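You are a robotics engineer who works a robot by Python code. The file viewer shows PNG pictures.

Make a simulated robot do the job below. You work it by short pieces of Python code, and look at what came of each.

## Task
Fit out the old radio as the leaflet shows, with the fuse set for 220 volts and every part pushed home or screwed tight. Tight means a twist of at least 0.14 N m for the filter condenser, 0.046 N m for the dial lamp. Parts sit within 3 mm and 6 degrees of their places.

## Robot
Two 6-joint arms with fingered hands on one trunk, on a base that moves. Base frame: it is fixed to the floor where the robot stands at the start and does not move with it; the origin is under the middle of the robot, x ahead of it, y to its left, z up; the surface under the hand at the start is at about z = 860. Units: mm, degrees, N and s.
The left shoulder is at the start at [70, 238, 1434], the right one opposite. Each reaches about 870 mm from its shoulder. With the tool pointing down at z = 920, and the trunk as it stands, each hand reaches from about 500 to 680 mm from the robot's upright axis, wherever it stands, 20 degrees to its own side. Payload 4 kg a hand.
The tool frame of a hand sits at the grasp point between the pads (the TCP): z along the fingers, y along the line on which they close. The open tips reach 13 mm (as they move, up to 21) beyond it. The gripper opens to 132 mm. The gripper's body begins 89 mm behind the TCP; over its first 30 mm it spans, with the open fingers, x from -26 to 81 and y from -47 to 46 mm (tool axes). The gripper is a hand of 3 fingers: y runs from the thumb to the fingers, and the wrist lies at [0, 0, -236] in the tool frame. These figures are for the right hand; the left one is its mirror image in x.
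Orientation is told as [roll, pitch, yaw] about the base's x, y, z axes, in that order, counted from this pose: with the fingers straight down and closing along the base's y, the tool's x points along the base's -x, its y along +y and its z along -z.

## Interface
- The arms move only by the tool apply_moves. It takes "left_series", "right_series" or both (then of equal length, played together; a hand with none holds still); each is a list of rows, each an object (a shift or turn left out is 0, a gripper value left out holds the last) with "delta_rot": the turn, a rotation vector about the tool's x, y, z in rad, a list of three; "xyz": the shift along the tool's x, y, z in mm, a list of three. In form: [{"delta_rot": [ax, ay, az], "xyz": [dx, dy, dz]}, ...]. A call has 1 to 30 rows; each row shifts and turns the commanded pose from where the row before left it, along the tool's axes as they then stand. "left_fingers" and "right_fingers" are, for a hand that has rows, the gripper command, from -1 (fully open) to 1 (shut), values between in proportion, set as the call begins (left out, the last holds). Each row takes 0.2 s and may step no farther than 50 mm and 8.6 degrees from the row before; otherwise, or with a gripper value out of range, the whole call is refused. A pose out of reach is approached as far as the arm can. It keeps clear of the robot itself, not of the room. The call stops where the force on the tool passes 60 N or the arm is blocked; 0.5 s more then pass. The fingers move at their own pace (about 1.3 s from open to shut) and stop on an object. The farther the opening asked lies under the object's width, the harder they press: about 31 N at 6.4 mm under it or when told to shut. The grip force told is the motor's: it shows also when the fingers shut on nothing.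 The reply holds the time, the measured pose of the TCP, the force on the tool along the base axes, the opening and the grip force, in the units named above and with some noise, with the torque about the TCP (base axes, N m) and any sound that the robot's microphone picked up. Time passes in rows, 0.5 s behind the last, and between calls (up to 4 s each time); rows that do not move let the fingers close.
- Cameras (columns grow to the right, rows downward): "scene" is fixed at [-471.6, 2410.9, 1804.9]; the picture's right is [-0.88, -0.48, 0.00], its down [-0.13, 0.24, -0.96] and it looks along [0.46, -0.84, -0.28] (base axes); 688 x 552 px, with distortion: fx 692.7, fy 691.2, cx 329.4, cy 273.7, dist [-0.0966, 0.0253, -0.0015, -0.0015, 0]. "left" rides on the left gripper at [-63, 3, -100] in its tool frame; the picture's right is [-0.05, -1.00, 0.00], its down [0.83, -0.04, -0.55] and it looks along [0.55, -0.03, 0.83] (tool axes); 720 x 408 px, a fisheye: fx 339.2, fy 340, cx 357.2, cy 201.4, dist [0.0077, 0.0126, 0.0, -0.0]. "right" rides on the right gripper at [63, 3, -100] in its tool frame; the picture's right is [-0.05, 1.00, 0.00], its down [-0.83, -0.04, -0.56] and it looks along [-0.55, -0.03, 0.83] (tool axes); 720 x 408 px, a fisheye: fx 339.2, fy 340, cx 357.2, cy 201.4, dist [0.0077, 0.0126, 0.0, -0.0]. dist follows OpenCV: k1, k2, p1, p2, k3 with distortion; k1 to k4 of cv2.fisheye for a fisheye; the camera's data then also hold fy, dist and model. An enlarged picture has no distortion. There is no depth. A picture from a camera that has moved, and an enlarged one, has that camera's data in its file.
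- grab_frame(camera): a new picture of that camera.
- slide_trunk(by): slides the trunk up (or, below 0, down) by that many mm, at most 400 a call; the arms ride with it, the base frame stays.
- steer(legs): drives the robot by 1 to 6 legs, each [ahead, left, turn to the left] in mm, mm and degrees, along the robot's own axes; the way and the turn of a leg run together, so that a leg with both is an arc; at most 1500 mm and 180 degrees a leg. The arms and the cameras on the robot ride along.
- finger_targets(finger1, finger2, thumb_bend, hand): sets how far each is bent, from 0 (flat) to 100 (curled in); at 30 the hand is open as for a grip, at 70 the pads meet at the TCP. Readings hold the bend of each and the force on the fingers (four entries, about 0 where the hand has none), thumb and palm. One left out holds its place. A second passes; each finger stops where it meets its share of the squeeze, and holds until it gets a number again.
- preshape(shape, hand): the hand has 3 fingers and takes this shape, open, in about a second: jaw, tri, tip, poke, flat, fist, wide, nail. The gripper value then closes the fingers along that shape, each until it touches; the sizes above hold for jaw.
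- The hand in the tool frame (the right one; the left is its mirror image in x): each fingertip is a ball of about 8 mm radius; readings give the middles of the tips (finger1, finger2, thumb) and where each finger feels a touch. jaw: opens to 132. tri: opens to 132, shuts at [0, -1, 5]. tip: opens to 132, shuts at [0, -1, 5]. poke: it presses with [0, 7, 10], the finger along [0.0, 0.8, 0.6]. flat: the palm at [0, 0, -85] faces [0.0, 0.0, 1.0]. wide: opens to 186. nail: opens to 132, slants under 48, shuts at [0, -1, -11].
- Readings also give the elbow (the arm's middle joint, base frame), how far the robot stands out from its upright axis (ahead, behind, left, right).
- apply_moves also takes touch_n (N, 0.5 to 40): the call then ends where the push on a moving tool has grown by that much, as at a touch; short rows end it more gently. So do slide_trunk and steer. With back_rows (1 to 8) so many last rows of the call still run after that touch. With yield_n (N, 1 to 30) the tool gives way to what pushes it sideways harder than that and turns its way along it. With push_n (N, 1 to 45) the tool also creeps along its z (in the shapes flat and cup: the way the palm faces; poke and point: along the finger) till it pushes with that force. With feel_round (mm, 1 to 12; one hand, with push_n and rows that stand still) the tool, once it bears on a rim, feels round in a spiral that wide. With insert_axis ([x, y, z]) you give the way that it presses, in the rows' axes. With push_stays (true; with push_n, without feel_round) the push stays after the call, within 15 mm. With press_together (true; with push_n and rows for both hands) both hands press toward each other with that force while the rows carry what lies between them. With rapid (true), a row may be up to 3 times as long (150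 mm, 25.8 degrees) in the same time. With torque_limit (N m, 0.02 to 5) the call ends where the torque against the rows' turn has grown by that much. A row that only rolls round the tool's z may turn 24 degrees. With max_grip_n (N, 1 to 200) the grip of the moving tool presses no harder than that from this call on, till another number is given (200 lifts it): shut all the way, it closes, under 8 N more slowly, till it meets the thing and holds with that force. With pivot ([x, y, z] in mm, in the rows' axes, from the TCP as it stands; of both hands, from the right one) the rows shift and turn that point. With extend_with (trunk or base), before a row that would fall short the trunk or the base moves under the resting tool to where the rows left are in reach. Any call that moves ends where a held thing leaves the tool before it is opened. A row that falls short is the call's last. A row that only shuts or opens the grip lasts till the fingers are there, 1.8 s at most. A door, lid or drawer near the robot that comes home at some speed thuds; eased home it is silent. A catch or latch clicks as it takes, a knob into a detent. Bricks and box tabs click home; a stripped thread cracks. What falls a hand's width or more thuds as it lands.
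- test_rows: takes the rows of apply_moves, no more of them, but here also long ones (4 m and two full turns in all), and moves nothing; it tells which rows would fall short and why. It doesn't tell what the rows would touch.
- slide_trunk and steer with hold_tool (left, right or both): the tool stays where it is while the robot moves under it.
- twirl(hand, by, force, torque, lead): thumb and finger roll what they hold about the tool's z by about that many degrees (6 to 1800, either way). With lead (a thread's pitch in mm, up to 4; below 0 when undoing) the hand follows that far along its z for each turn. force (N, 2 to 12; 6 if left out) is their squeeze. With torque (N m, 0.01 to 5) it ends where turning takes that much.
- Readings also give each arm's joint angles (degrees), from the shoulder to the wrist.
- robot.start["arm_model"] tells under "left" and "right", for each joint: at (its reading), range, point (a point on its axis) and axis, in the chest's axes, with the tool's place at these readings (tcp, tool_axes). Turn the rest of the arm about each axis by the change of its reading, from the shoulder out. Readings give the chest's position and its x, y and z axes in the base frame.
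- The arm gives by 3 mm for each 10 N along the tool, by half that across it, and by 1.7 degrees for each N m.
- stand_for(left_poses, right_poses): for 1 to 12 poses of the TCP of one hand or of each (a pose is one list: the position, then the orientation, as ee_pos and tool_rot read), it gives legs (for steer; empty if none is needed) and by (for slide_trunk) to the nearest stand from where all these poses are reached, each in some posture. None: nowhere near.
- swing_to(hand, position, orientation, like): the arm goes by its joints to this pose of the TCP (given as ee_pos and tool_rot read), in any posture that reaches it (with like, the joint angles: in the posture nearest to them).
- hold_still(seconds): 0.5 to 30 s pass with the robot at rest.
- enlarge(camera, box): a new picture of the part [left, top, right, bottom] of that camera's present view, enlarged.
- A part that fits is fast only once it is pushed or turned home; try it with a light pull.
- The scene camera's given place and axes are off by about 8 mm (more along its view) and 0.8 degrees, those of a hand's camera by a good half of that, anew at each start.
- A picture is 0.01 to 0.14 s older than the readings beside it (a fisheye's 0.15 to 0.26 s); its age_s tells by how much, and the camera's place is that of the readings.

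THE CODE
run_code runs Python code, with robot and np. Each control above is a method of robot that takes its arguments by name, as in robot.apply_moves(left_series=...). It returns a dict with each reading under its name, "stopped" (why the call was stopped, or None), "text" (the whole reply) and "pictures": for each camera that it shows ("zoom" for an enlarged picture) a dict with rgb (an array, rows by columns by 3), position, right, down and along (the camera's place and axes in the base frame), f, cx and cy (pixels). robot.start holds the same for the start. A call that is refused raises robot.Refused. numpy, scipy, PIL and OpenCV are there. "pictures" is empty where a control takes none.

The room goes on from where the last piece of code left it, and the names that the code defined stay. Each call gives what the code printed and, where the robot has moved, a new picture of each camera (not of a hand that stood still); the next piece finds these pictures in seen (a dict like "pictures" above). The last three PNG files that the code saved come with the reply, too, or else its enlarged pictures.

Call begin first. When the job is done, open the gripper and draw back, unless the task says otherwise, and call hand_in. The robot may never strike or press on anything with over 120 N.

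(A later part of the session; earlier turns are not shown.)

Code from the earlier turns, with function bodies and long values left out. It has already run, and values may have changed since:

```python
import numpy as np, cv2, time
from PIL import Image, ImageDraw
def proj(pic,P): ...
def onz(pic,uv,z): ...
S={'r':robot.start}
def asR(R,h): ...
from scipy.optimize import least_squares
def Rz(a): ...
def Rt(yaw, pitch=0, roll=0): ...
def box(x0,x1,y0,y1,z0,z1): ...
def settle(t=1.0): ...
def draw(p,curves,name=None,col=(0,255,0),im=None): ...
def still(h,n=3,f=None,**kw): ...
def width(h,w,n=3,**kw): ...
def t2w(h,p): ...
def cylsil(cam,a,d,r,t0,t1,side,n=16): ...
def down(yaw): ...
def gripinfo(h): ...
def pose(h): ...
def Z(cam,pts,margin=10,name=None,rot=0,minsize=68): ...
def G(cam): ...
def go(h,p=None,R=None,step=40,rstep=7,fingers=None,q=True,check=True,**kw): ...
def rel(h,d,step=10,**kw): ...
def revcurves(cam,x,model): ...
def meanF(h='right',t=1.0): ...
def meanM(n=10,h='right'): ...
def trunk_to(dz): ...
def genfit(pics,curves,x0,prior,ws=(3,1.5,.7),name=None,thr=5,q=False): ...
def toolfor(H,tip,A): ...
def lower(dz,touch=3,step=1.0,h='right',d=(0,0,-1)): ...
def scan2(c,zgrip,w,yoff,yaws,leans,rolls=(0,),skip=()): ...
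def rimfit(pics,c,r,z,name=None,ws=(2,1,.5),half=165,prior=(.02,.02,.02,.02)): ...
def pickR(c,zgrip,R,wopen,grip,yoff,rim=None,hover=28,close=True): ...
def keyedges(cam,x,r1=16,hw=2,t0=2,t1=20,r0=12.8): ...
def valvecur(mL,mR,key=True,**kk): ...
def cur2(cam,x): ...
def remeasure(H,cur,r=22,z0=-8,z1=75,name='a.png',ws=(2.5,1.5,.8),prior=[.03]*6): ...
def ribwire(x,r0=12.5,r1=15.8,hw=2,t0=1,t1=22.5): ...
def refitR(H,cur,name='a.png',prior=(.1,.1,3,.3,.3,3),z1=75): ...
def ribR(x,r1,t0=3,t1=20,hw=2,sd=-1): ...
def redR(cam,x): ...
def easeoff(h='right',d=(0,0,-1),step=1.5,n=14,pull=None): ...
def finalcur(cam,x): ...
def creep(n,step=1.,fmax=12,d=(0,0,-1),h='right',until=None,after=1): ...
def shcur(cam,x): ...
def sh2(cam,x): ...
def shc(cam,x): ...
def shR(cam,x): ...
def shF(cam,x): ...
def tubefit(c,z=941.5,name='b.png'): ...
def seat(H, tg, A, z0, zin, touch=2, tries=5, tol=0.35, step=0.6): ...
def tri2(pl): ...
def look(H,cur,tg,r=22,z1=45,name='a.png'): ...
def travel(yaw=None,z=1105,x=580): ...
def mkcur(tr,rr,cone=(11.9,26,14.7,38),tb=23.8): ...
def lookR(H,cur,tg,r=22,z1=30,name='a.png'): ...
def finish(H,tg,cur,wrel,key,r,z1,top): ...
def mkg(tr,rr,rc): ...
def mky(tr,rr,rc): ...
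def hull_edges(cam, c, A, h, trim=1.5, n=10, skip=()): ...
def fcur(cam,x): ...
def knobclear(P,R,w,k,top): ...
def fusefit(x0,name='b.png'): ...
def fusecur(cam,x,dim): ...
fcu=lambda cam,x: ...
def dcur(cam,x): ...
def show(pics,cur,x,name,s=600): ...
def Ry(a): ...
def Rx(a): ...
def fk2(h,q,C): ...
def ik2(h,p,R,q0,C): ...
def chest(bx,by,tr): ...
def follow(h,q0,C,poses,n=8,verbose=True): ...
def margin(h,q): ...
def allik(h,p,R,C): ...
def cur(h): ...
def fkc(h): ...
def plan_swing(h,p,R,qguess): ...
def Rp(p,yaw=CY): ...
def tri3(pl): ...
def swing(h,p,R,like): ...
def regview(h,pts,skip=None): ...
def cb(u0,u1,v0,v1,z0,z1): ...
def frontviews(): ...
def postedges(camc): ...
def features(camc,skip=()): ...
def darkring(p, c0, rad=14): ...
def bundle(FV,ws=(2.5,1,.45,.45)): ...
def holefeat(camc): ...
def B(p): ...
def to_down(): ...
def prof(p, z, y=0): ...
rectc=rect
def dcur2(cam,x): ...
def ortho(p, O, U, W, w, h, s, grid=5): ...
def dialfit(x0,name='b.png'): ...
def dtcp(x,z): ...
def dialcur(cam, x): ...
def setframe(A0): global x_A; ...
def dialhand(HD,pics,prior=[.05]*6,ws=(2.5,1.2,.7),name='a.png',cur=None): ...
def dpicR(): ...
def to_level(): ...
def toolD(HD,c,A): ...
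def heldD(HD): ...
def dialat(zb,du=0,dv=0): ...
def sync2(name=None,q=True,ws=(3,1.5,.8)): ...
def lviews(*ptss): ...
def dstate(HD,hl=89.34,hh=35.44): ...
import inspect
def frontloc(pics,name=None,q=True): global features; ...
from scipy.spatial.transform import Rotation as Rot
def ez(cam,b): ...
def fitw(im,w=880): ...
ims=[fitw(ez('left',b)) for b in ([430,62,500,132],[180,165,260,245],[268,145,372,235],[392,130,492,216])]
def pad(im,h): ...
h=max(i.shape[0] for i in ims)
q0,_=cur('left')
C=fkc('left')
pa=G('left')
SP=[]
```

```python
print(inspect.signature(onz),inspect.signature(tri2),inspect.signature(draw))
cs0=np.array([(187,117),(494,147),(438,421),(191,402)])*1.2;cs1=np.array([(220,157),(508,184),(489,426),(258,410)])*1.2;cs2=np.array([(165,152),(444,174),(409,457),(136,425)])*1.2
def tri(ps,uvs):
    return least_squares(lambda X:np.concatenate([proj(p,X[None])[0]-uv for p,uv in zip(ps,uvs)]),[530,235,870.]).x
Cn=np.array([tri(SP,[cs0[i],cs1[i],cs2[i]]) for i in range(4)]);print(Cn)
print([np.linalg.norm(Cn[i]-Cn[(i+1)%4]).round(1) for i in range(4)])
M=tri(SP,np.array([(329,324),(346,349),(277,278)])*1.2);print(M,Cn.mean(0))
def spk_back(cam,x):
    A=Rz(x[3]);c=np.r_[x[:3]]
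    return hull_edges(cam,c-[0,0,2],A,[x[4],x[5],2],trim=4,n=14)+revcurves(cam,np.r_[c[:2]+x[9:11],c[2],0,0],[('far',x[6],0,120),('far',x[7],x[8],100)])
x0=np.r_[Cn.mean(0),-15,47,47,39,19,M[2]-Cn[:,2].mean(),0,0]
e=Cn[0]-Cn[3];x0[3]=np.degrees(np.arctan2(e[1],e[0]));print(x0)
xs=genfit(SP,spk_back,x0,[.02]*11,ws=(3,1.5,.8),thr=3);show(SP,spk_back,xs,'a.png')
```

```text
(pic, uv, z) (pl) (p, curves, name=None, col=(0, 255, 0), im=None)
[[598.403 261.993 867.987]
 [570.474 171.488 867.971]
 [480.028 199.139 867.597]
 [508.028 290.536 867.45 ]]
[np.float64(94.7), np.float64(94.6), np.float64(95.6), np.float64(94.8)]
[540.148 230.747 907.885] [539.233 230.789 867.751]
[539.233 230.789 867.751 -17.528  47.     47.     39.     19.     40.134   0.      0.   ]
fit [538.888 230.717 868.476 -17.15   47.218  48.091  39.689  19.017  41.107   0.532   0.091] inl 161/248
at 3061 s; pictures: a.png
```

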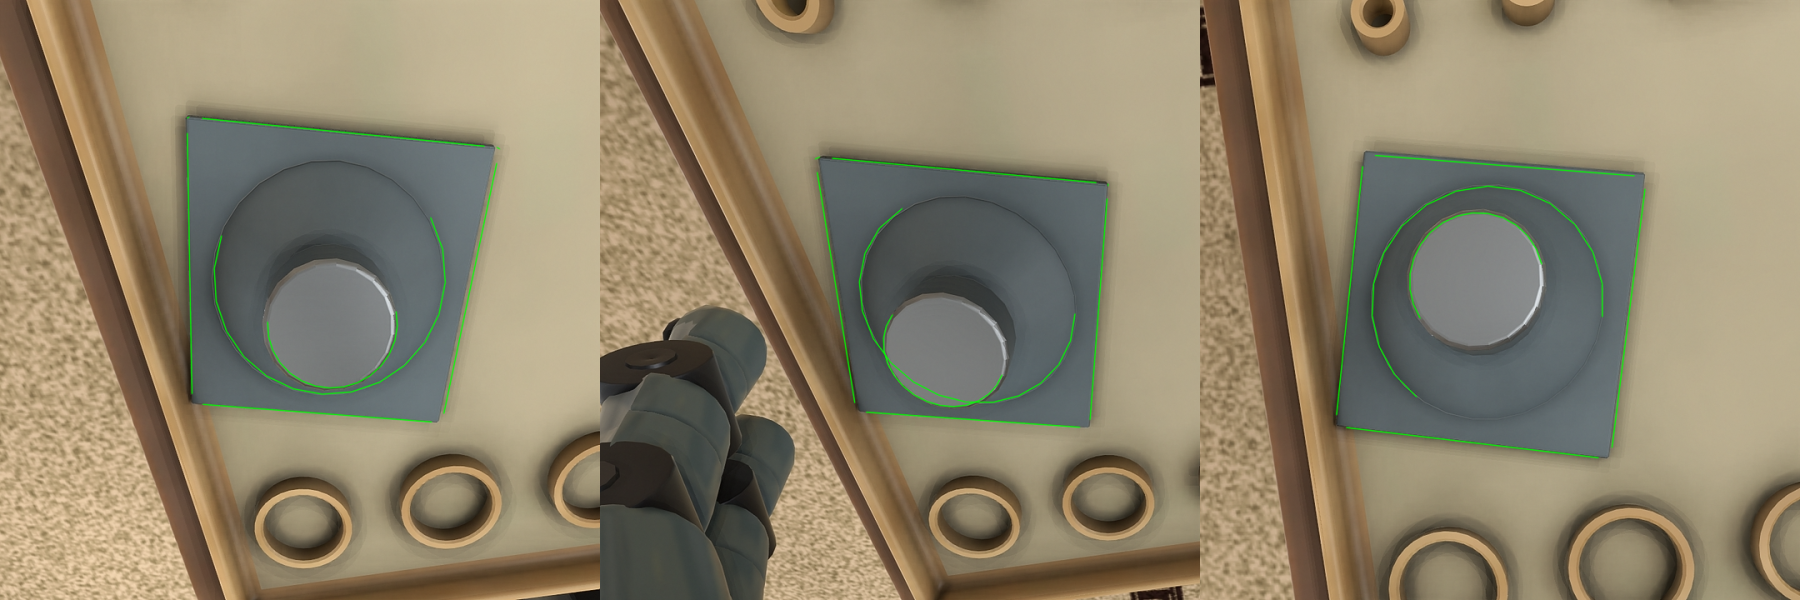

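```python
CL=fkc('left');qL,_=cur('left');qR,_=cur('right');CR=fkc('right')
print(CL,CR,qL,qR)
def Rzx(z,x): z=np.array(z,float);x=np.array(x,float);return np.c_[x,np.cross(z,x),z]
hp=np.array([470,-59,1130.])
print('LEFT at handover, pointing -y')
for nm,xx in [('x up',[0,0,1]),('x down',[0,0,-1]),('x fwd',[1,0,0]),('x back',[-1,0,0])]:
    print(nm,[q.round(0) for q in allik('left',hp+[0,35,0],Rzx([0,-1,0],xx),CL)])
print('RIGHT at handover, pointing +y')
for nm,xx in [('x up',[0,0,1]),('x down',[0,0,-1]),('x fwd',[1,0,0]),('x back',[-1,0,0])]:
    print(nm,[q.round(0) for q in allik('right',hp,Rzx([0,1,0],xx),CR)])
print('RIGHT insertion')
for z in (1060,980):
    print([q.round(0) for q in allik('right',[445,-59-300,z],Rzx([1,0,0],[0,0,1]),CR)])
print('LEFT pick')
for yaw in (-17,73,-107,163):
    print(yaw,[q.round(0) for q in allik('left',[539,231,904],down(yaw),CL)])
```

```text
[ -56.031  -87.899 1495.745] [ -58.265  -89.729 1478.486] [  3.3  12.8   0.   94.1  13.  -65.5  76.4] [-29.4   9.6   0.   99.5  13.   20.   -4.7]
LEFT at handover, pointing -y
x up [array([ 23.,   5.,   0.,  58., -86.,  93.,  -9.]), array([ 23.,   5.,   0.,  58.,  94., -93., 171.])]
x down [array([ 23.,   5.,   0.,  58., -86.,  93., 171.]), array([ 23.,   5.,   0.,  58.,  94., -93.,  -9.])]
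x fwd [array([ 23.,   5.,   0.,  58., -86.,  93.,  81.]), array([ 23.,   5.,   0.,  58.,  94., -93., -99.])]
x back [array([ 23.,   5.,   0.,  58., -86.,  93., -99.]), array([ 23.,   5.,   0.,  58.,  94., -93.,  81.])]
RIGHT at handover, pointing +y
x up [array([ 23.,  -2.,   0.,  60.,  89., -89.,  -7.])]
x down [array([ 23.,  -2.,   0.,  60., -91.,  89.,  -7.])]
x fwd [array([ 23.,  -2.,   0.,  60., -91.,  89., -97.]), array([ 23.,  -2.,   0.,  60.,  89., -89.,  83.])]
x back [array([ 23.,  -2.,   0.,  60., -91.,  89.,  83.]), array([ 23.,  -2.,   0.,  60.,  89., -89., -97.])]
RIGHT insertion
[array([-23.,   8.,   0.,  96.,  12.,  16.,  87.])]
[array([-16.,   6.,   0.,  75.,   3.,  31.,  94.])]
LEFT pick
-17 [array([ 47.,   6.,   0.,  19.,   4., -66.,  67.]), array([ 55.,   6.,   0.,   2.,   3., -58.,  67.])]
73 [array([ 47.,   6.,   0.,  19.,   4., -66., 157.])]
-107 [array([ 47.,   6.,   0.,  19.,   4., -66., -23.]), array([ 55.,   6.,   0.,   2.,   3., -58., -23.])]
163 [array([  47.,    6.,    0.,   19.,    4.,  -66., -113.])]
at 3061 s; pictures: none, as the robot has not moved
```

```python
go('left',[539,231,1010],down(-17.2))
trunk_to(10)
print(S['r']['text'][:0],S['r']['left_width'])
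width('left',62,5)
def tcpL(c,z): return np.r_[c[:2],z]-down(-17.2)@np.array([0,1.0,4.3])
go('left',tcpL([539.3,230.8],935),down(-17.2),step=10);settle(.7)
p=Z('left',box(480,600,170,295,862,912),2)
def spk2(cam,x): return spk_back(cam,np.r_[x[:4],47.25,47.25,39.7,19.1,41,0,0])
xs2=genfit([p],spk2,xs[:4],[.02,.02,.3,.02],ws=(3,1.5,.8),thr=3);show([p],spk2,xs2,'a.png',s=720)
print(S['r']['left_fingertips'],pose('left')[0])
```

```text
131.9
fit [540.603 230.032 870.182 -17.176] inl 74/103
[[-11.8, 39.3, 5.5], [12.3, 39.4, 4.7], [0.2, -39.8, 4.4]] [539.087 230.051 939.389]
at 3069 s; pictures: scene, right, left, a.png
```

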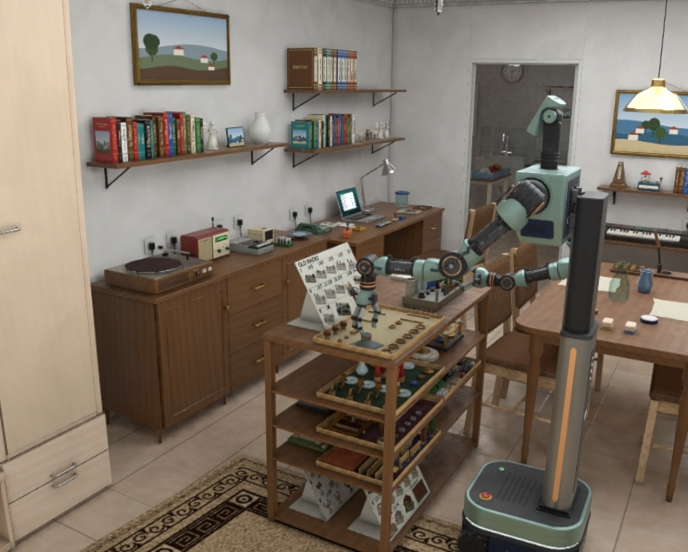

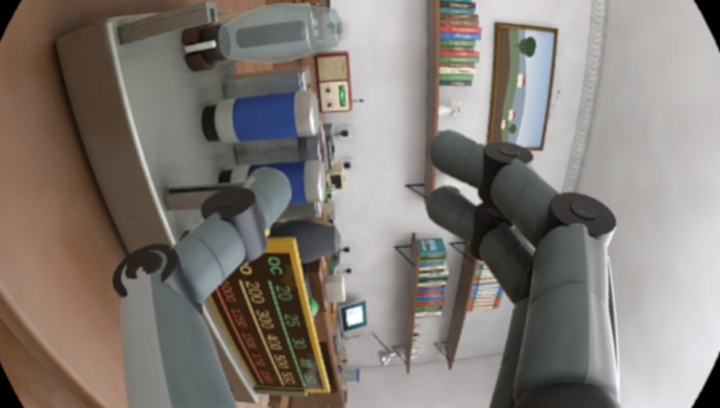

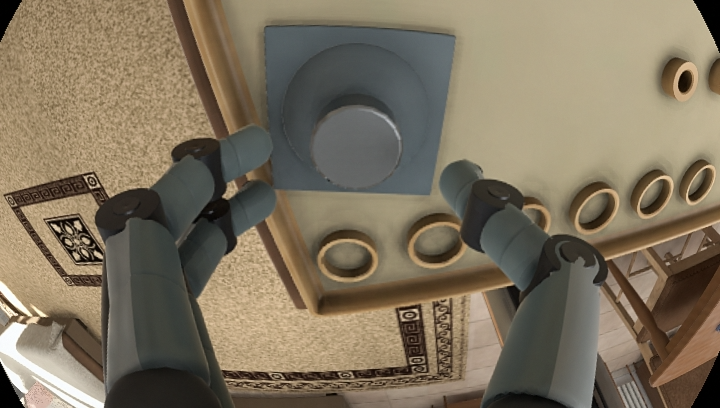

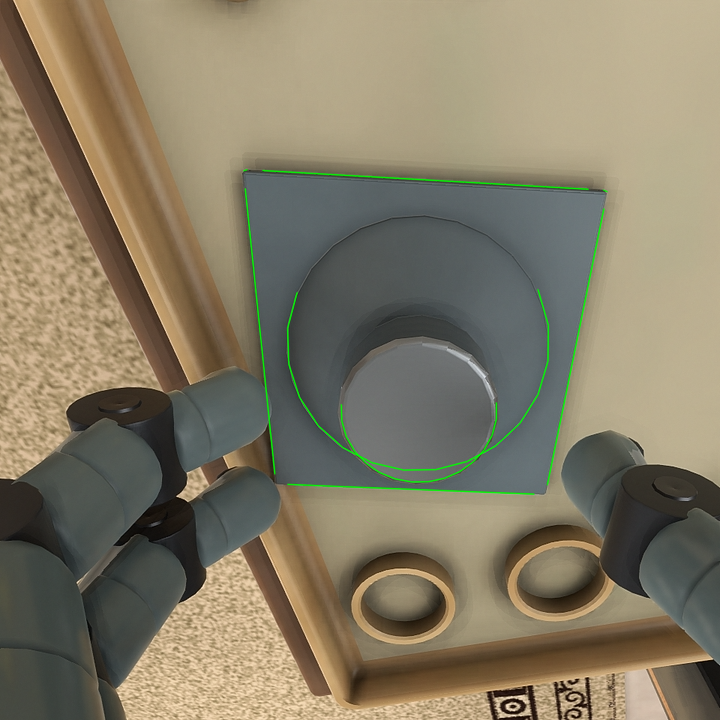

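```python
e=p['position']-xs2[:3];e[2]=0;e/=np.linalg.norm(e)
for t in (18,20,22,24,26,39,41): print(t,proj(p,(xs2[:3]+e*19.1+[0,0,t])[None]).round(0))
c=np.array([540,230.3])
r=go('left',tcpL(c,901.5),down(-17.2),step=4,touch_n=3);settle(.7)
p=Z('left',box(480,600,170,295,862,912),2)
xs3=genfit([p],spk2,xs2,[.02,.02,.3,.02],ws=(3,1.5,.8),thr=3);show([p],spk2,xs3,'a.png',s=720)
P,R=pose('left');print('plate centre in hand',(xs3[:3]-P)@R,meanF('left') if False else S['r']['left_force'])
```

```text
18 [[417. 310.]]
20 [[417. 313.]]
22 [[417. 315.]]
24 [[417. 317.]]
26 [[417. 319.]]
39 [[418. 336.]]
41 [[418. 339.]]
fit [540.528 231.18  869.339 -17.026] inl 61/85
plate centre in hand [-0.297  1.957 36.304] [0.5, -0.8, 0.3]
at 3072 s; pictures: scene, left, a.png
```

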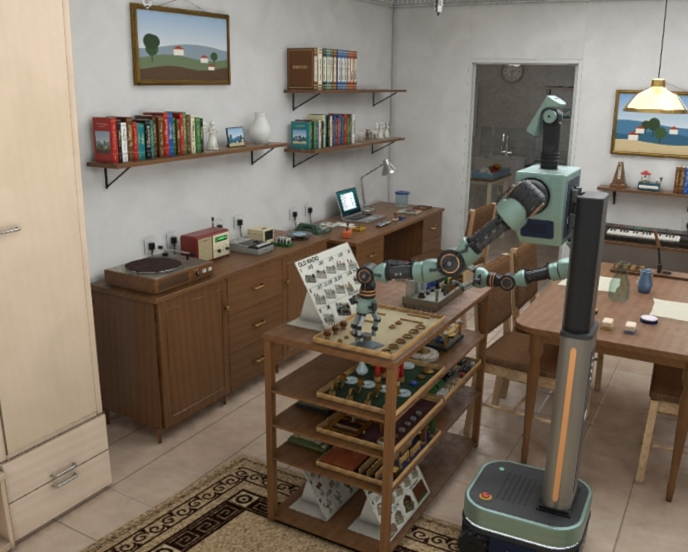

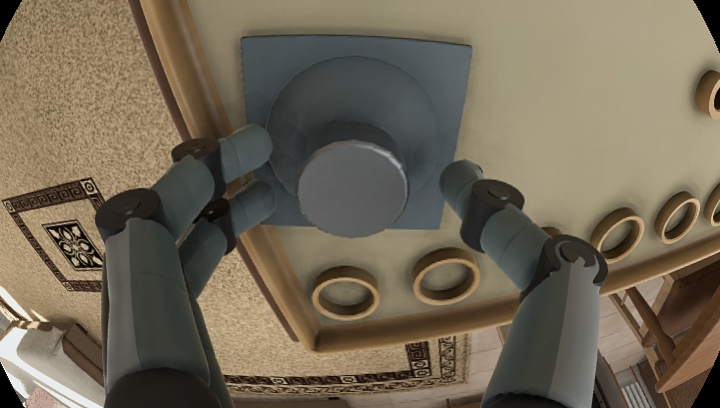

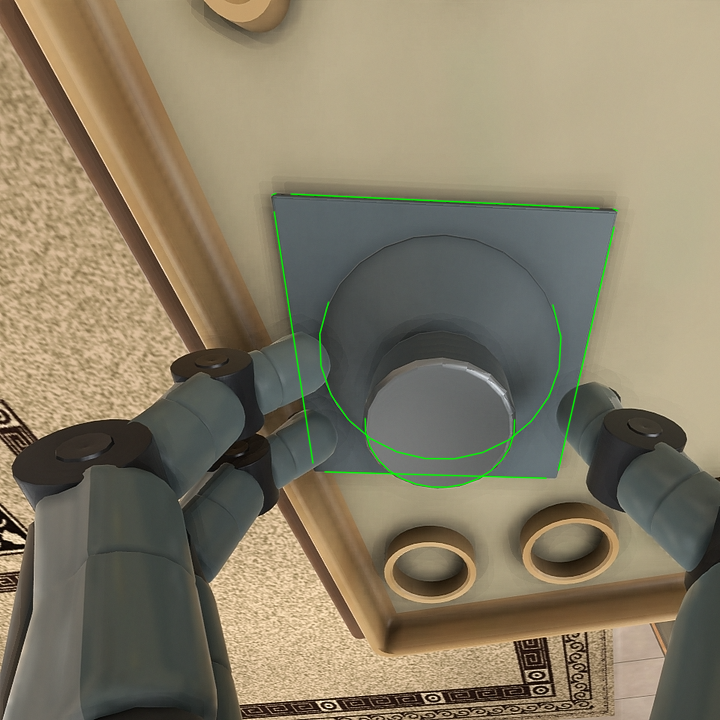

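```python
rel('left',[0.2,0.5,-1.0],check=False)
still('left',7,1.0,max_grip_n=20);still('left',4);gripinfo('left')
def mF(h,t=1.): r=settle(t);return np.array(r[h+'_force'])
print(mF('left'))
lower(10,touch=8,step=1,h='left',d=(0,0,1));print(mF('left',2))
rel('left',[0,0,50],step=8);print(mF('left',2));gripinfo('left')
P,R=pose('left');p=Z('left',t2w('left',box(-52,52,-52,52,-5,42)),2)
Image.fromarray(p['rgb']).save('a.png')
```

```text
w 31.9 g 19.9 ff [8.8, 9.4, 0.0, 0.0, 17.5, 0.0] tips [[-11.6, 23.0, 5.7], [11.5, 24.9, 4.7], [-0.1, -22.6, 4.1]]
[ 1.  -0.1  0.2]
moved [-0.1 -0.  10. ] F [0.1, 0.3, -3.1] stop 
[-0.4 -0.5 -3.5]
[ 0.   1.1 -3. ]
w 31.5 g 20.0 ff [8.8, 9.0, 0.0, 0.0, 17.1, 0.0] tips [[-11.6, 23.0, 5.7], [12.2, 23.6, 5.3], [0.3, -23.9, 4.0]]
at 3086 s; pictures: scene, left, a.png
```

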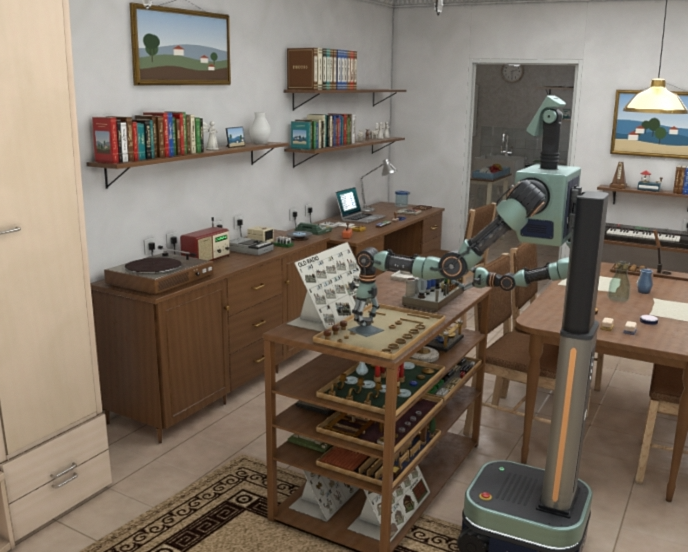

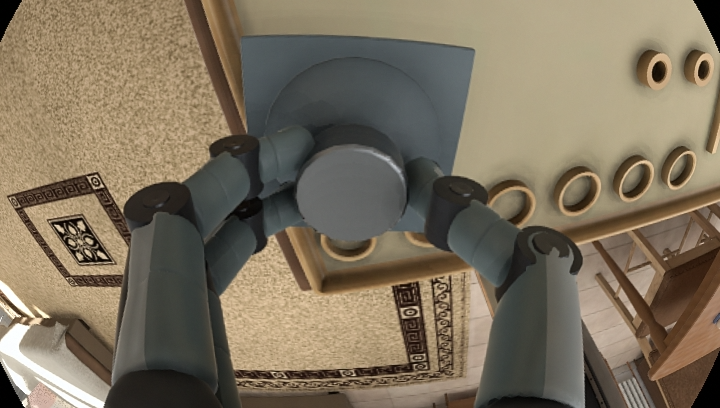

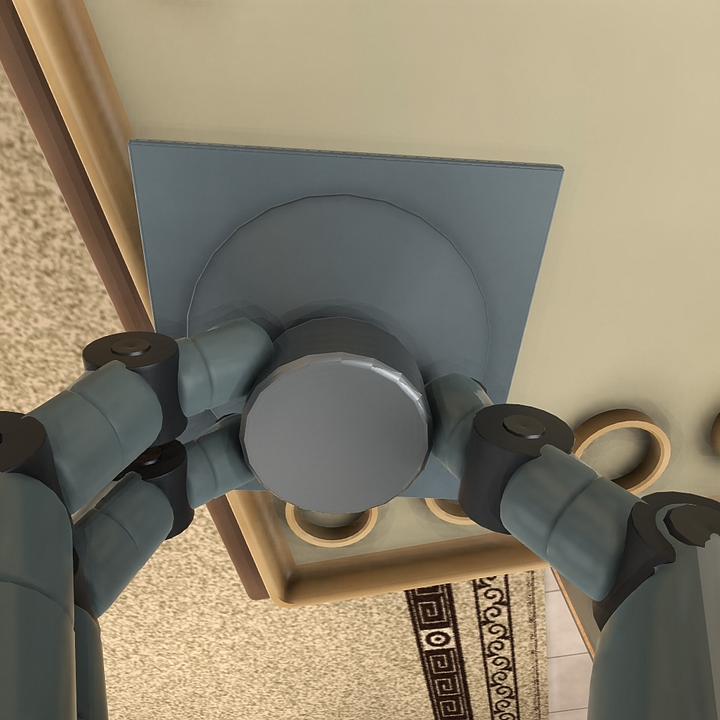

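```python
HSZ=47.25
def spkcur(cam,x):
    # x: centre of the front face; A columns up, left, face normal
    A=x_A(x);c=x[:3];out=hull_edges(cam,c-A[:,2]*2,A,[HSZ,HSZ,2],trim=4,n=16)
    an=np.linspace(0,2*np.pi,33)[:-1];o=np.cos(an)[:,None]*A[:,0]+np.sin(an)[:,None]*A[:,1]
    if (cam-c)@A[:,2]<-10:
        for r,t in ((39.7,-4),(19.1,-45)):
            P=c+A[:,2]*t+r*o;out.append((P,P+o))
    elif (cam-c)@A[:,2]>10:
        for r,t in FACE:
            P=c+A[:,2]*t+r*o;out.append((P,P+o))
    return out
FACE=[]
def inhand(h,H,pics,cur=spkcur,prior=[.05]*6,ws=(2.5,1.2,.7),name='a.png'):
    P,R=pose(h);setframe(R@H[1]);x0=np.r_[P+R@H[0],0,0,0]
    x=genfit(pics,cur,x0,prior,ws=ws,thr=3,q=False);A=x_A(x);H=(R.T@(x[:3]-P),R.T@A)
    print('in hand',H[0].round(2),'moved',((x-x0)[:3]@R).round(2),x[3:].round(2),'rot',np.degrees(Rot.from_matrix(H[1]).as_rotvec()).round(1))
    if name: show(pics,cur,x,name,s=720 if len(pics)<3 else 600)
    return H
HL=inhand('left',(np.array([0,1.,39.3]),np.eye(3)),[p])
rel('left',[-15,-20,60],step=15);trunk_to(50)
qL,_=cur('left');CL=fkc('left')
RLH=Rzx([0,-1,0],[-1,0,0]);hp=np.array([470,-59,1130.])
Rm=Rot.from_rotvec(.5*Rot.from_matrix(RLH@pose('left')[1].T).as_rotvec()).as_matrix()@pose('left')[1]
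follow('left',qL,CL,[([500,110,1110],Rm),(hp+[0,40,0],RLH)])
```

```text
fit [541.144 232.132 925.261  -0.159  -1.267   0.276] inl 86/106
in hand [-0.02  2.05 38.9 ] moved [-0.02  1.05 -0.4 ] [-0.16 -1.27  0.28] rot [-0.2 -1.3  0.3]
q [  32.   14.    0.   69.   58. -106.   86.] err 0.0 minwrist 106 elbow [ 257.  332. 1240.]
q [ 23.   6.   0.  58.  94. -93.  81.] err 0.0 minwrist 93 elbow [ 219.  288. 1207.]
at 3089 s; pictures: scene, right, left, a.png
```

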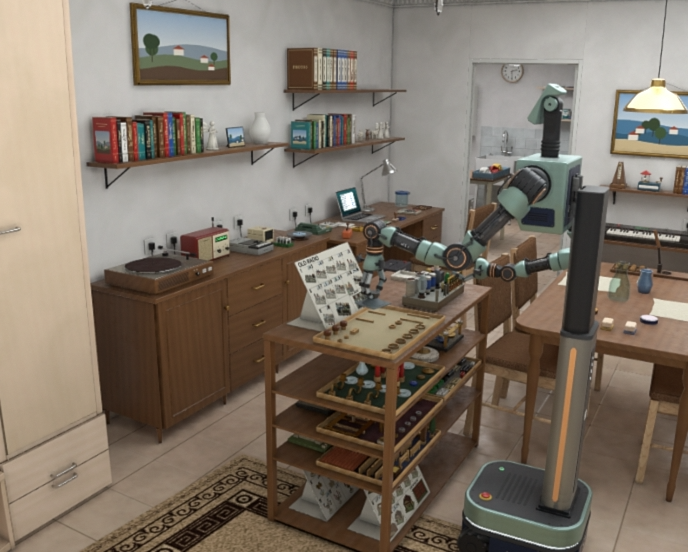

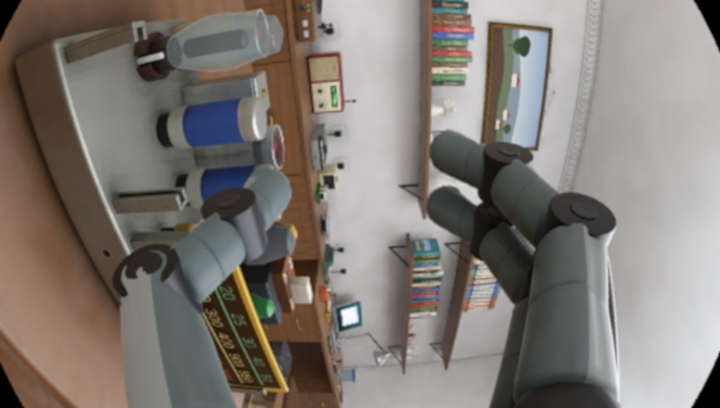

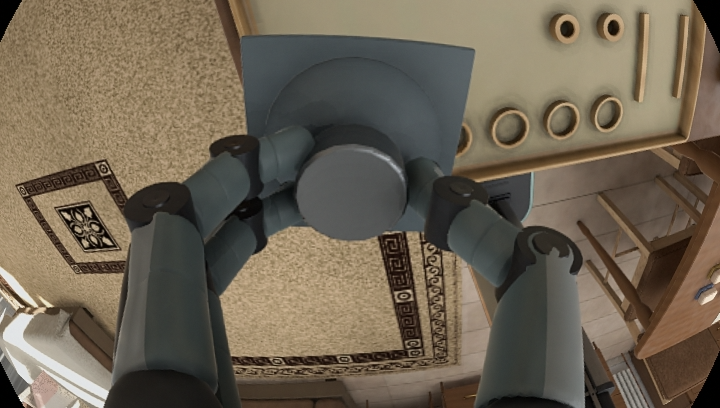

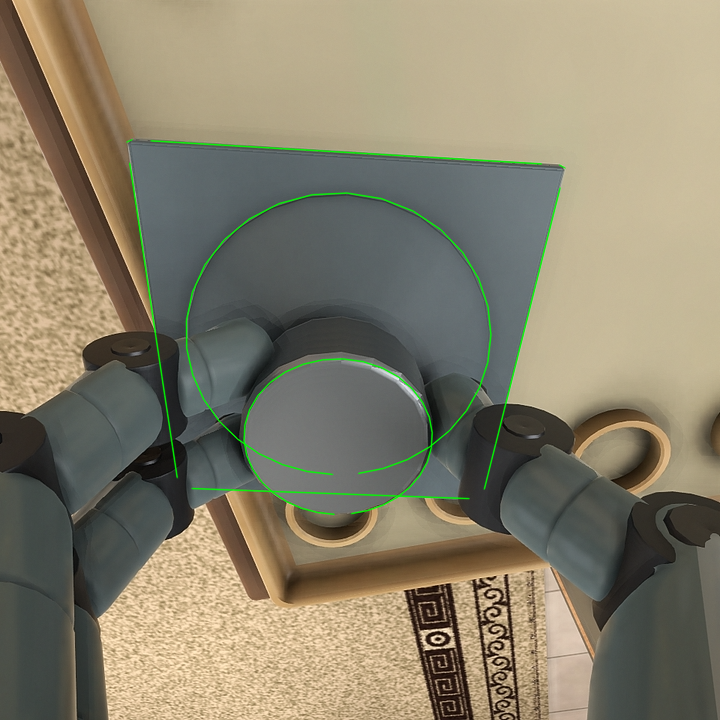

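```python
go('left',[500,110,1110],Rm,step=15,rstep=4);go('left',hp+[0,40,0],RLH,step=15,rstep=4);settle(.7)
gripinfo('left');M,F=meanM(8,'left');print(M,F)
def spicL(): return Z('left',t2w('left',box(-52,52,-52,52,-5,42)),2)
HL=inhand('left',HL,[spicL()])
qR,_=cur('right');CR=fkc('right')
RRH=Rzx([0,1,0],[-1,0,0])
def slerp(Ra,Rb,s): return Rot.from_rotvec(s*Rot.from_matrix(Rb@Ra.T).as_rotvec()).as_matrix()@Ra
Rup=Rzx([1,0,0],[0,1,0])
follow('right',qR,CR,[([420,-300,1080],Rz(30)@Rup),([440,-220,1120],Rz(60)@Rup),([444,-130,1130],Rz(90)@Rup),([444,-63,1130],Rz(90)@Rup)])
print(Rz(90)@Rup,RRH)
```

```text
w 31.4 g 20.2 ff [10.4, 11.3, 0.1, 0.0, 16.9, 0.0] tips [[-11.6, 23.0, 5.7], [12.2, 23.6, 5.3], [0.5, -22.7, 4.2]]
[ 0.058  0.006 -0.002] [-0.209  0.034 -2.468]
fit [ 470.425  -58.045 1128.057   -0.83     0.256    0.944] inl 76/95
in hand [ 0.08  2.77 39.34] moved [0.11 0.72 0.45] [-0.83  0.26  0.94] rot [-1.  -1.   1.2]
q [-23.  20.   0.  97. -42.  32.  58.] err 0.0 minwrist 20 elbow [ -22. -331. 1193.]
q [ -5.  19.   0.  90. -67.  60.  84.] err 0.0 minwrist 34 elbow [  69. -325. 1178.]
q [ 17.   7.   0.  67. -83.  93.  85.] err 0.0 minwrist 65 elbow [ 191. -259. 1187.]
q [ 17.  -1.   0.  68. -90.  90.  86.] err 0.0 minwrist 90 elbow [ 190. -213. 1184.]
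[[-1.  0.  0.]
 [ 0.  0.  1.]
 [ 0.  1.  0.]] [[-1.  0.  0.]
 [ 0. -0.  1.]
 [ 0.  1.  0.]]
at 3100 s; pictures: scene, left, a.png
```

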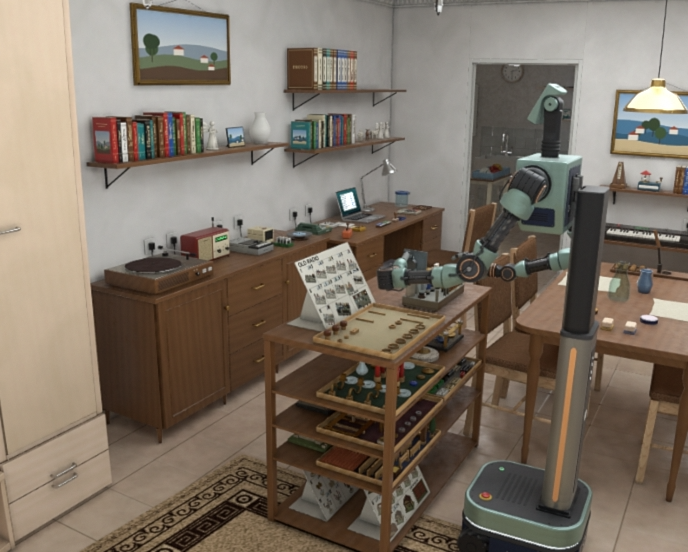

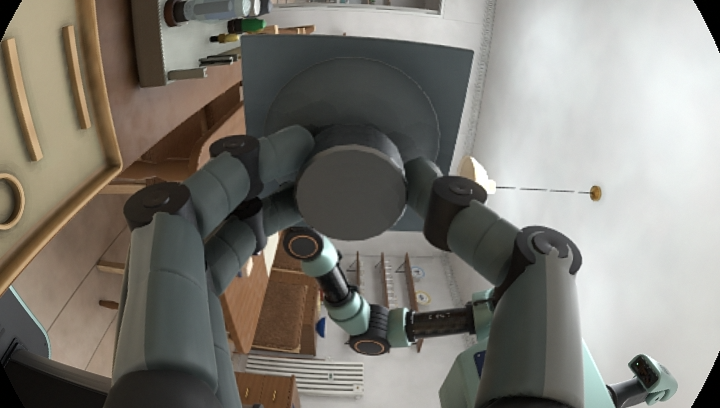

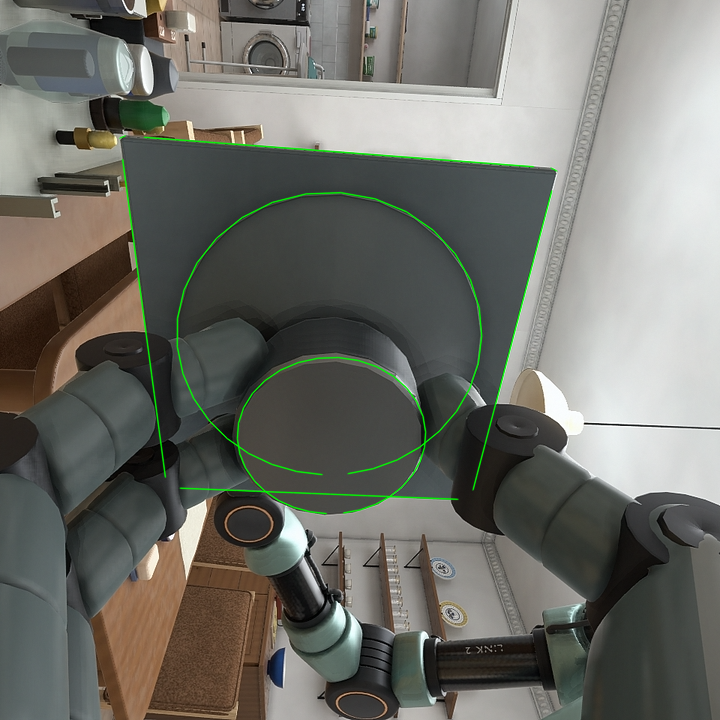

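```python
for p_,a_ in [([420,-300,1080],30),([440,-220,1120],60),([444,-135,1130],90)]:
    go('right',p_,Rz(a_)@Rup,step=20,rstep=5)
width('right',118,6);settle(.7);print(S['r']['right_joint angles'])
P,R=pose('left');cS=P+R@HL[0];AS=R@HL[1];print(cS,AS)
def spts(c,A,m=54): return c+box(-m,m,-m,m,-4,0)@A.T
pr=Z('right',spts(cS,AS),2);Image.fromarray(pr['rgb']).save('b.png')
setframe(AS);xr=genfit([pr],spkcur,np.r_[cS,0,0,0],[.05]*6,ws=(5,2.5,1.2,.7),thr=3);show([pr],spkcur,xr,'a.png',s=720)
```

```text
[16.9, 7.3, 0.0, 68.1, -84.1, 92.9, 85.2]
[ 470.5   -58.04 1128.1 ] [[-1.     0.024  0.016]
 [-0.016  0.018 -1.   ]
 [-0.025 -1.    -0.017]]
fit [ 468.814  -58.157 1129.045    0.603    0.279   -0.057] inl 88/95
at 3110 s; pictures: scene, right, b.png, a.png
```

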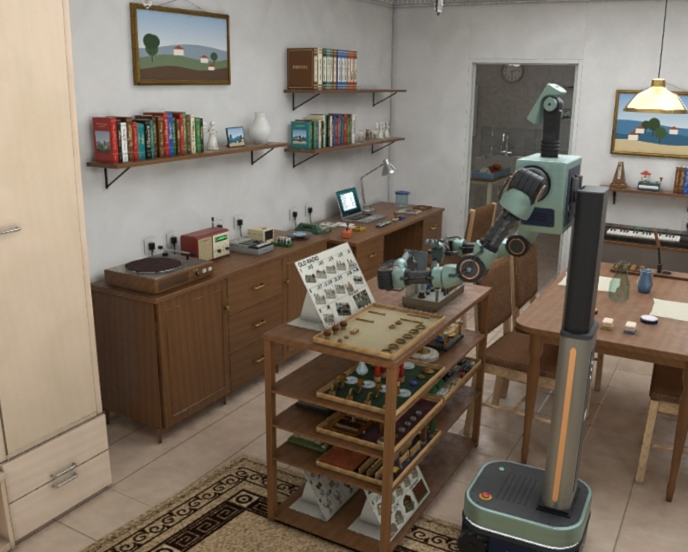

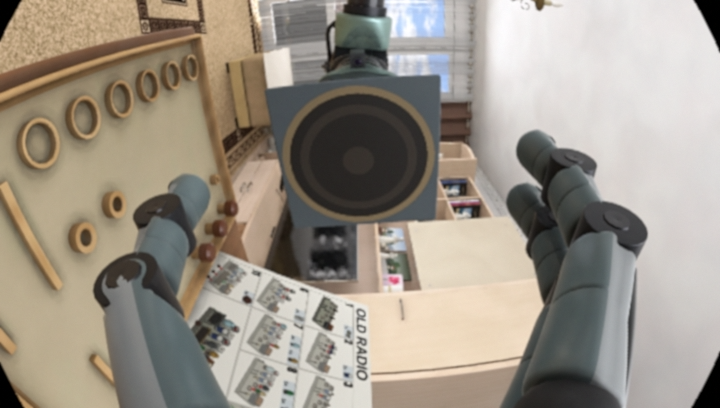

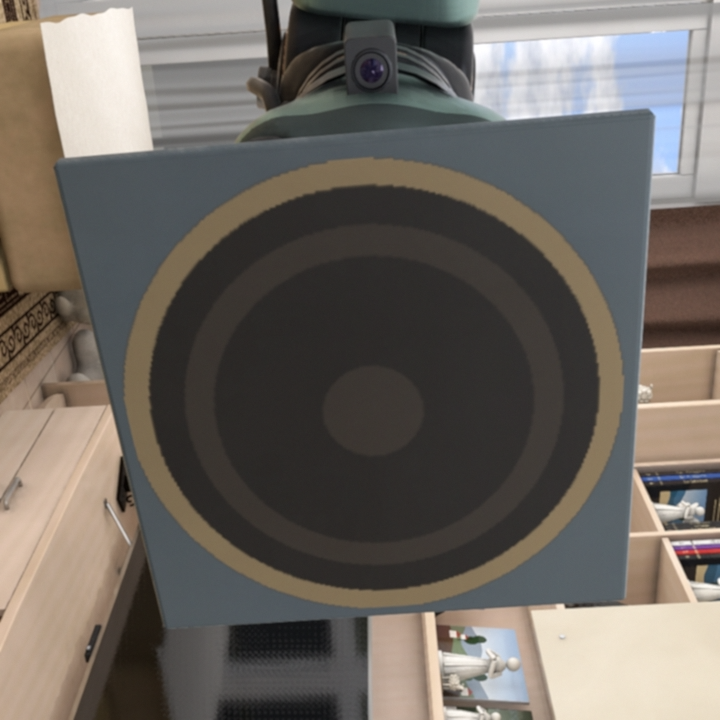

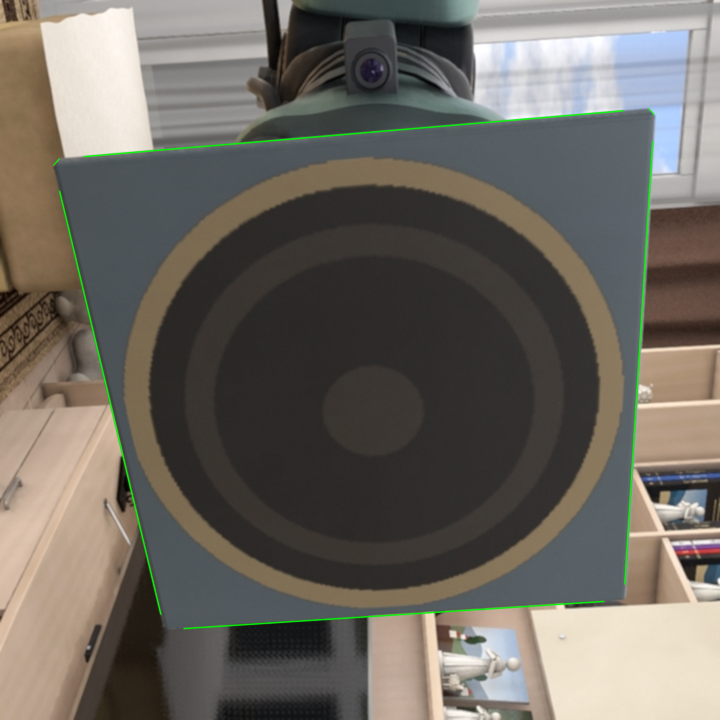

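```python
def ringfit(cam,x):
    global FACE
    FACE=[(x[6],.1),(x[7],.1)];return spkcur(cam,x[:6])
xr2=genfit([pr],ringfit,np.r_[xr,44.4,39.7],[.05]*8,ws=(1.5,1,.6),thr=3);FACE=[(xr2[6],.1),(xr2[7],.1)]
cS=xr2[:3];AS=x_A(xr2)
HT=(np.array([-26.5,-0.4,2.7]),np.array([[1,0,0],[0,-1,0],[0,0,-1.]]))
pg,Rg=toolD(HT,cS,AS);print(pg,Rg)
go('right',pg-Rg[:,2]*25,Rg,step=10);settle(.7)
P,R=pose('right');pr=Z('right',spts(cS,AS),2)
HR=inhand('right',(R.T@(cS-P),R.T@AS),[pr],name=None)
cS,AS=heldD(HR);pg,Rg=toolD(HT,cS,AS)
r=go('right',pg,Rg,step=2,touch_n=2.5);settle(.7)
P,R=pose('right');pr=Z('right',spts(cS,AS,62),2)
HR=inhand('right',(R.T@(cS-P),R.T@AS),[pr],name='a.png');print(meanF(),S['r']['right_fingertips'])
Image.fromarray(Z('left',spts(cS,AS,75),2)['rgb']).save('b.png')
```

```text
fit [ 468.876  -58.512 1129.019    0.298    0.149   -0.209   44.655   40.377] inl 136/157
[ 442.412  -61.566 1128.834] [[-1.    -0.021 -0.013]
 [-0.013 -0.012  1.   ]
 [-0.021  1.     0.012]]
fit [ 469.276  -58.38  1128.588   -0.123    0.393    0.061] inl 127/155
in hand [-27.    -0.61  27.62] moved [-0.39 -0.44  0.12] [-0.12  0.39  0.06] rot [179.9   0.1   0.8]
fit [ 468.827  -56.916 1128.975   -0.133   -0.062    0.008] inl 130/159
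in hand [-26.29   0.33   4.26] moved [0.43 0.38 1.47] [-0.13 -0.06  0.01] rot [179.9   0.1  -0.1]
[-0.17 -0.08 -0.09] [[12.4, 66.8, 4.3], [-12.5, 66.5, 4.2], [-0.3, -67.6, 3.4]]
at 3117 s; pictures: scene, right, a.png, b.png
```

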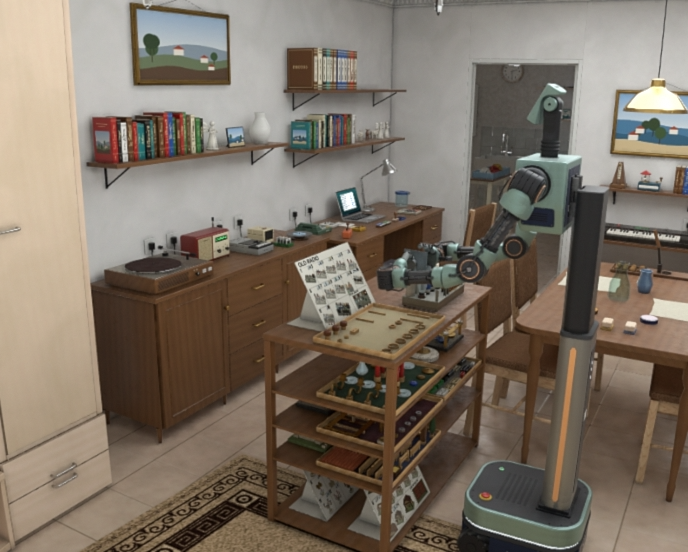

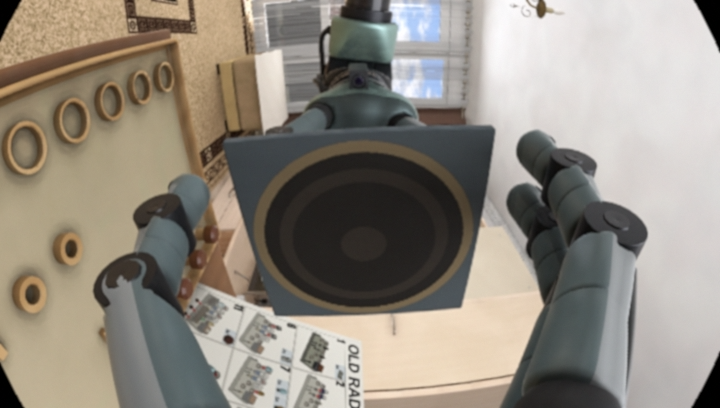

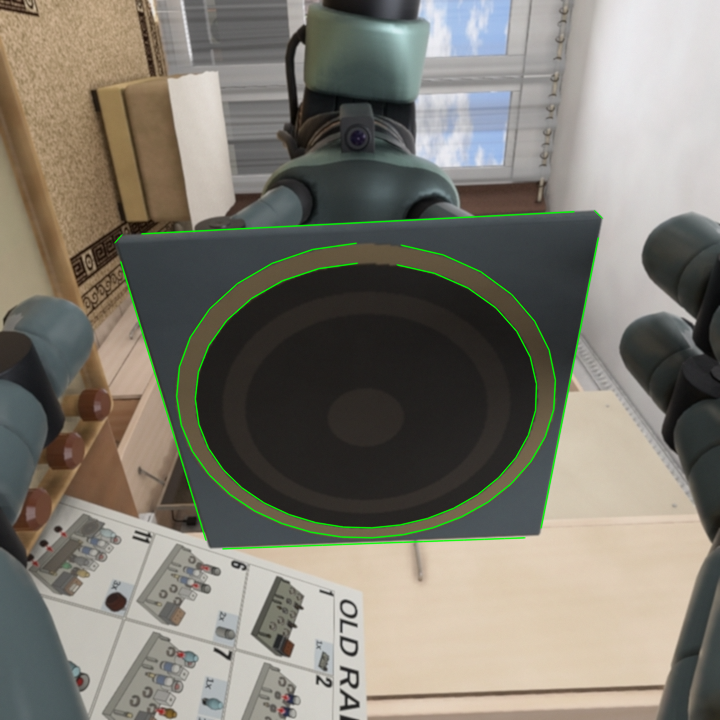

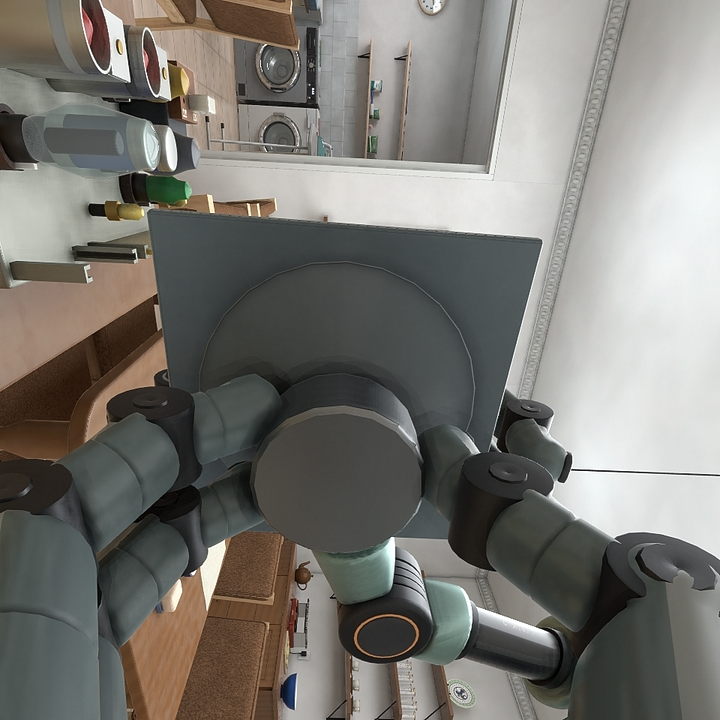

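```python
cS,AS=heldD(HR);HT=(np.array([-26.5,-0.3,2.2]),HT[1]);pg,Rg=toolD(HT,cS,AS)
go('right',pg,Rg,step=2);settle(.7)
P,R=pose('right');pr=Z('right',spts(cS,AS,62),2)
HR=inhand('right',(R.T@(cS-P),R.T@AS),[pr],name=None)
width('right',100,4)
still('right',7,1.0,max_grip_n=22);still('right',4);gripinfo('right');print(meanF('right'),meanF('left'))
pr=Z('right',spts(cS,AS,62),2)
HR=inhand('right',HR,[pr],name='a.png')
print({k:v for k,v in S['r'].items() if 'touch' in k})
```

```text
fit [ 468.385  -56.368 1129.032    0.01     0.013   -0.042] inl 127/159
in hand [-26.08  -0.11   2.94] moved [0.4  0.11 0.57] [ 0.01  0.01 -0.04] rot [180.    0.2  -0. ]
w 87.4 g 22.6 ff [11.0, 10.8, 0.0, 0.0, 21.2, 0.0] tips [[12.3, 52.8, 4.8], [-12.1, 53.8, 4.6], [0.4, -53.7, 4.1]]
[-0.07 -0.3   1.03] [-0.01  0.06 -3.15]
fit [ 468.462  -56.613 1128.47    -0.164   -0.593    0.298] inl 125/155
in hand [-26.11  -0.49   2.99] moved [-0.03 -0.38  0.05] [-0.16 -0.59  0.3 ] rot [179.8  -0.3  -0.9]
{'left_touch': [[-8.8, 17.8, 5.3], [8.8, 19.9, 5.2], [0.4, -17.1, 3.9]], 'right_touch': [[12.8, 46.4, 5.2], [-12.2, 47.3, 5.1], [0.1, -49.3, 3.4]]}
at 3125 s; pictures: scene, right, a.png
```

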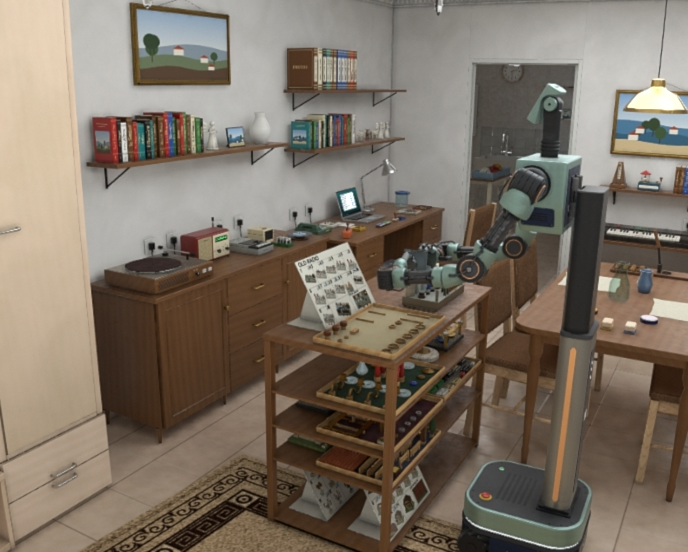

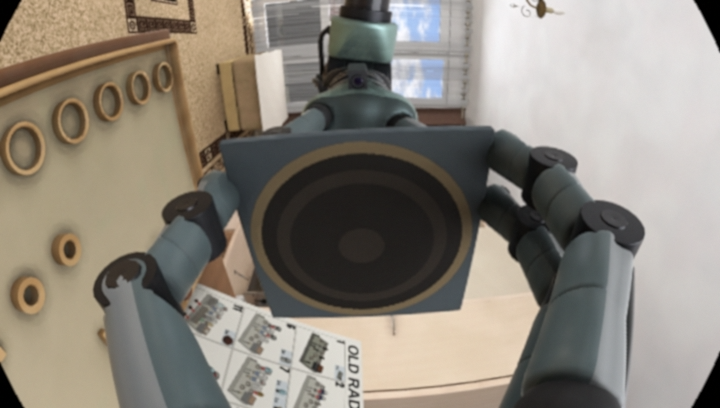

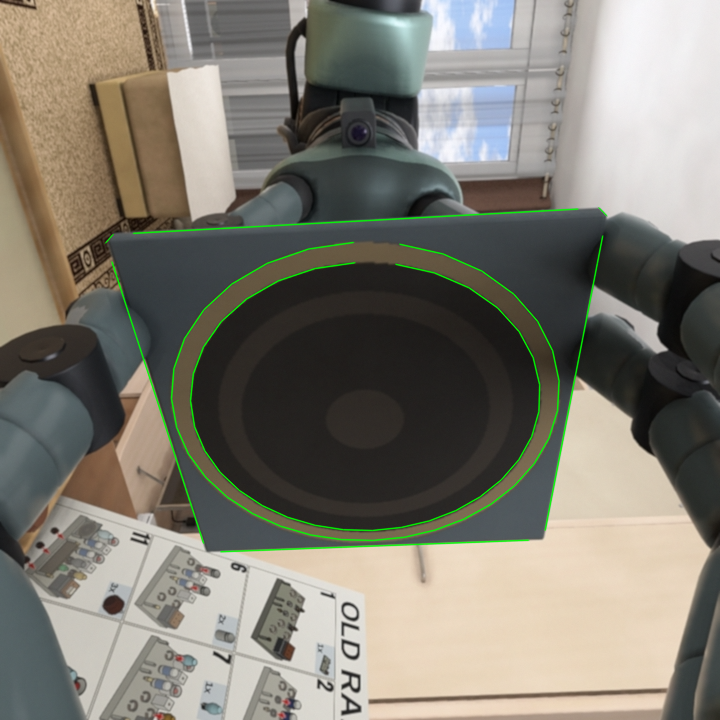

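```python
width('left',45,5);settle(1);print(meanF('right'),meanF('left'));gripinfo('right');gripinfo('left')
HR=inhand('right',HR,[Z('right',spts(cS,AS,62),2)],name=None)
settle(3)
HR=inhand('right',HR,[Z('right',spts(cS,AS,62),2)],name='a.png')
```

```text
[-0.24  0.23 -0.23] [-0.06  0.09 -0.09]
w 86.7 g 22.3 ff [10.2, 10.0, 0.0, 0.1, 22.7, 0.0] tips [[12.5, 51.7, 4.7], [-11.8, 51.4, 5.2], [0.2, -55.5, 4.1]]
w 44.7 g 0.0 ff [0.0, 0.1, 0.1, 0.0, 0.0, 0.1] tips [[-12.1, 30.5, 5.4], [12.5, 30.8, 5.4], [0.0, -31.1, 4.6]]
fit [ 468.485  -56.881 1127.555    0.051   -0.071   -0.209] inl 119/153
in hand [-26.09  -1.12   2.9 ] moved [ 0.02 -0.63 -0.09] [ 0.05 -0.07 -0.21] rot [179.9   0.   -1. ]
fit [ 468.484  -56.897 1127.494   -0.06     0.024    0.014] inl 121/153
in hand [-26.08  -1.13   2.92] moved [ 0.01 -0.01  0.02] [-0.06  0.02  0.01] rot [179.8   0.   -1. ]
at 3134 s; pictures: scene, left, a.png
```

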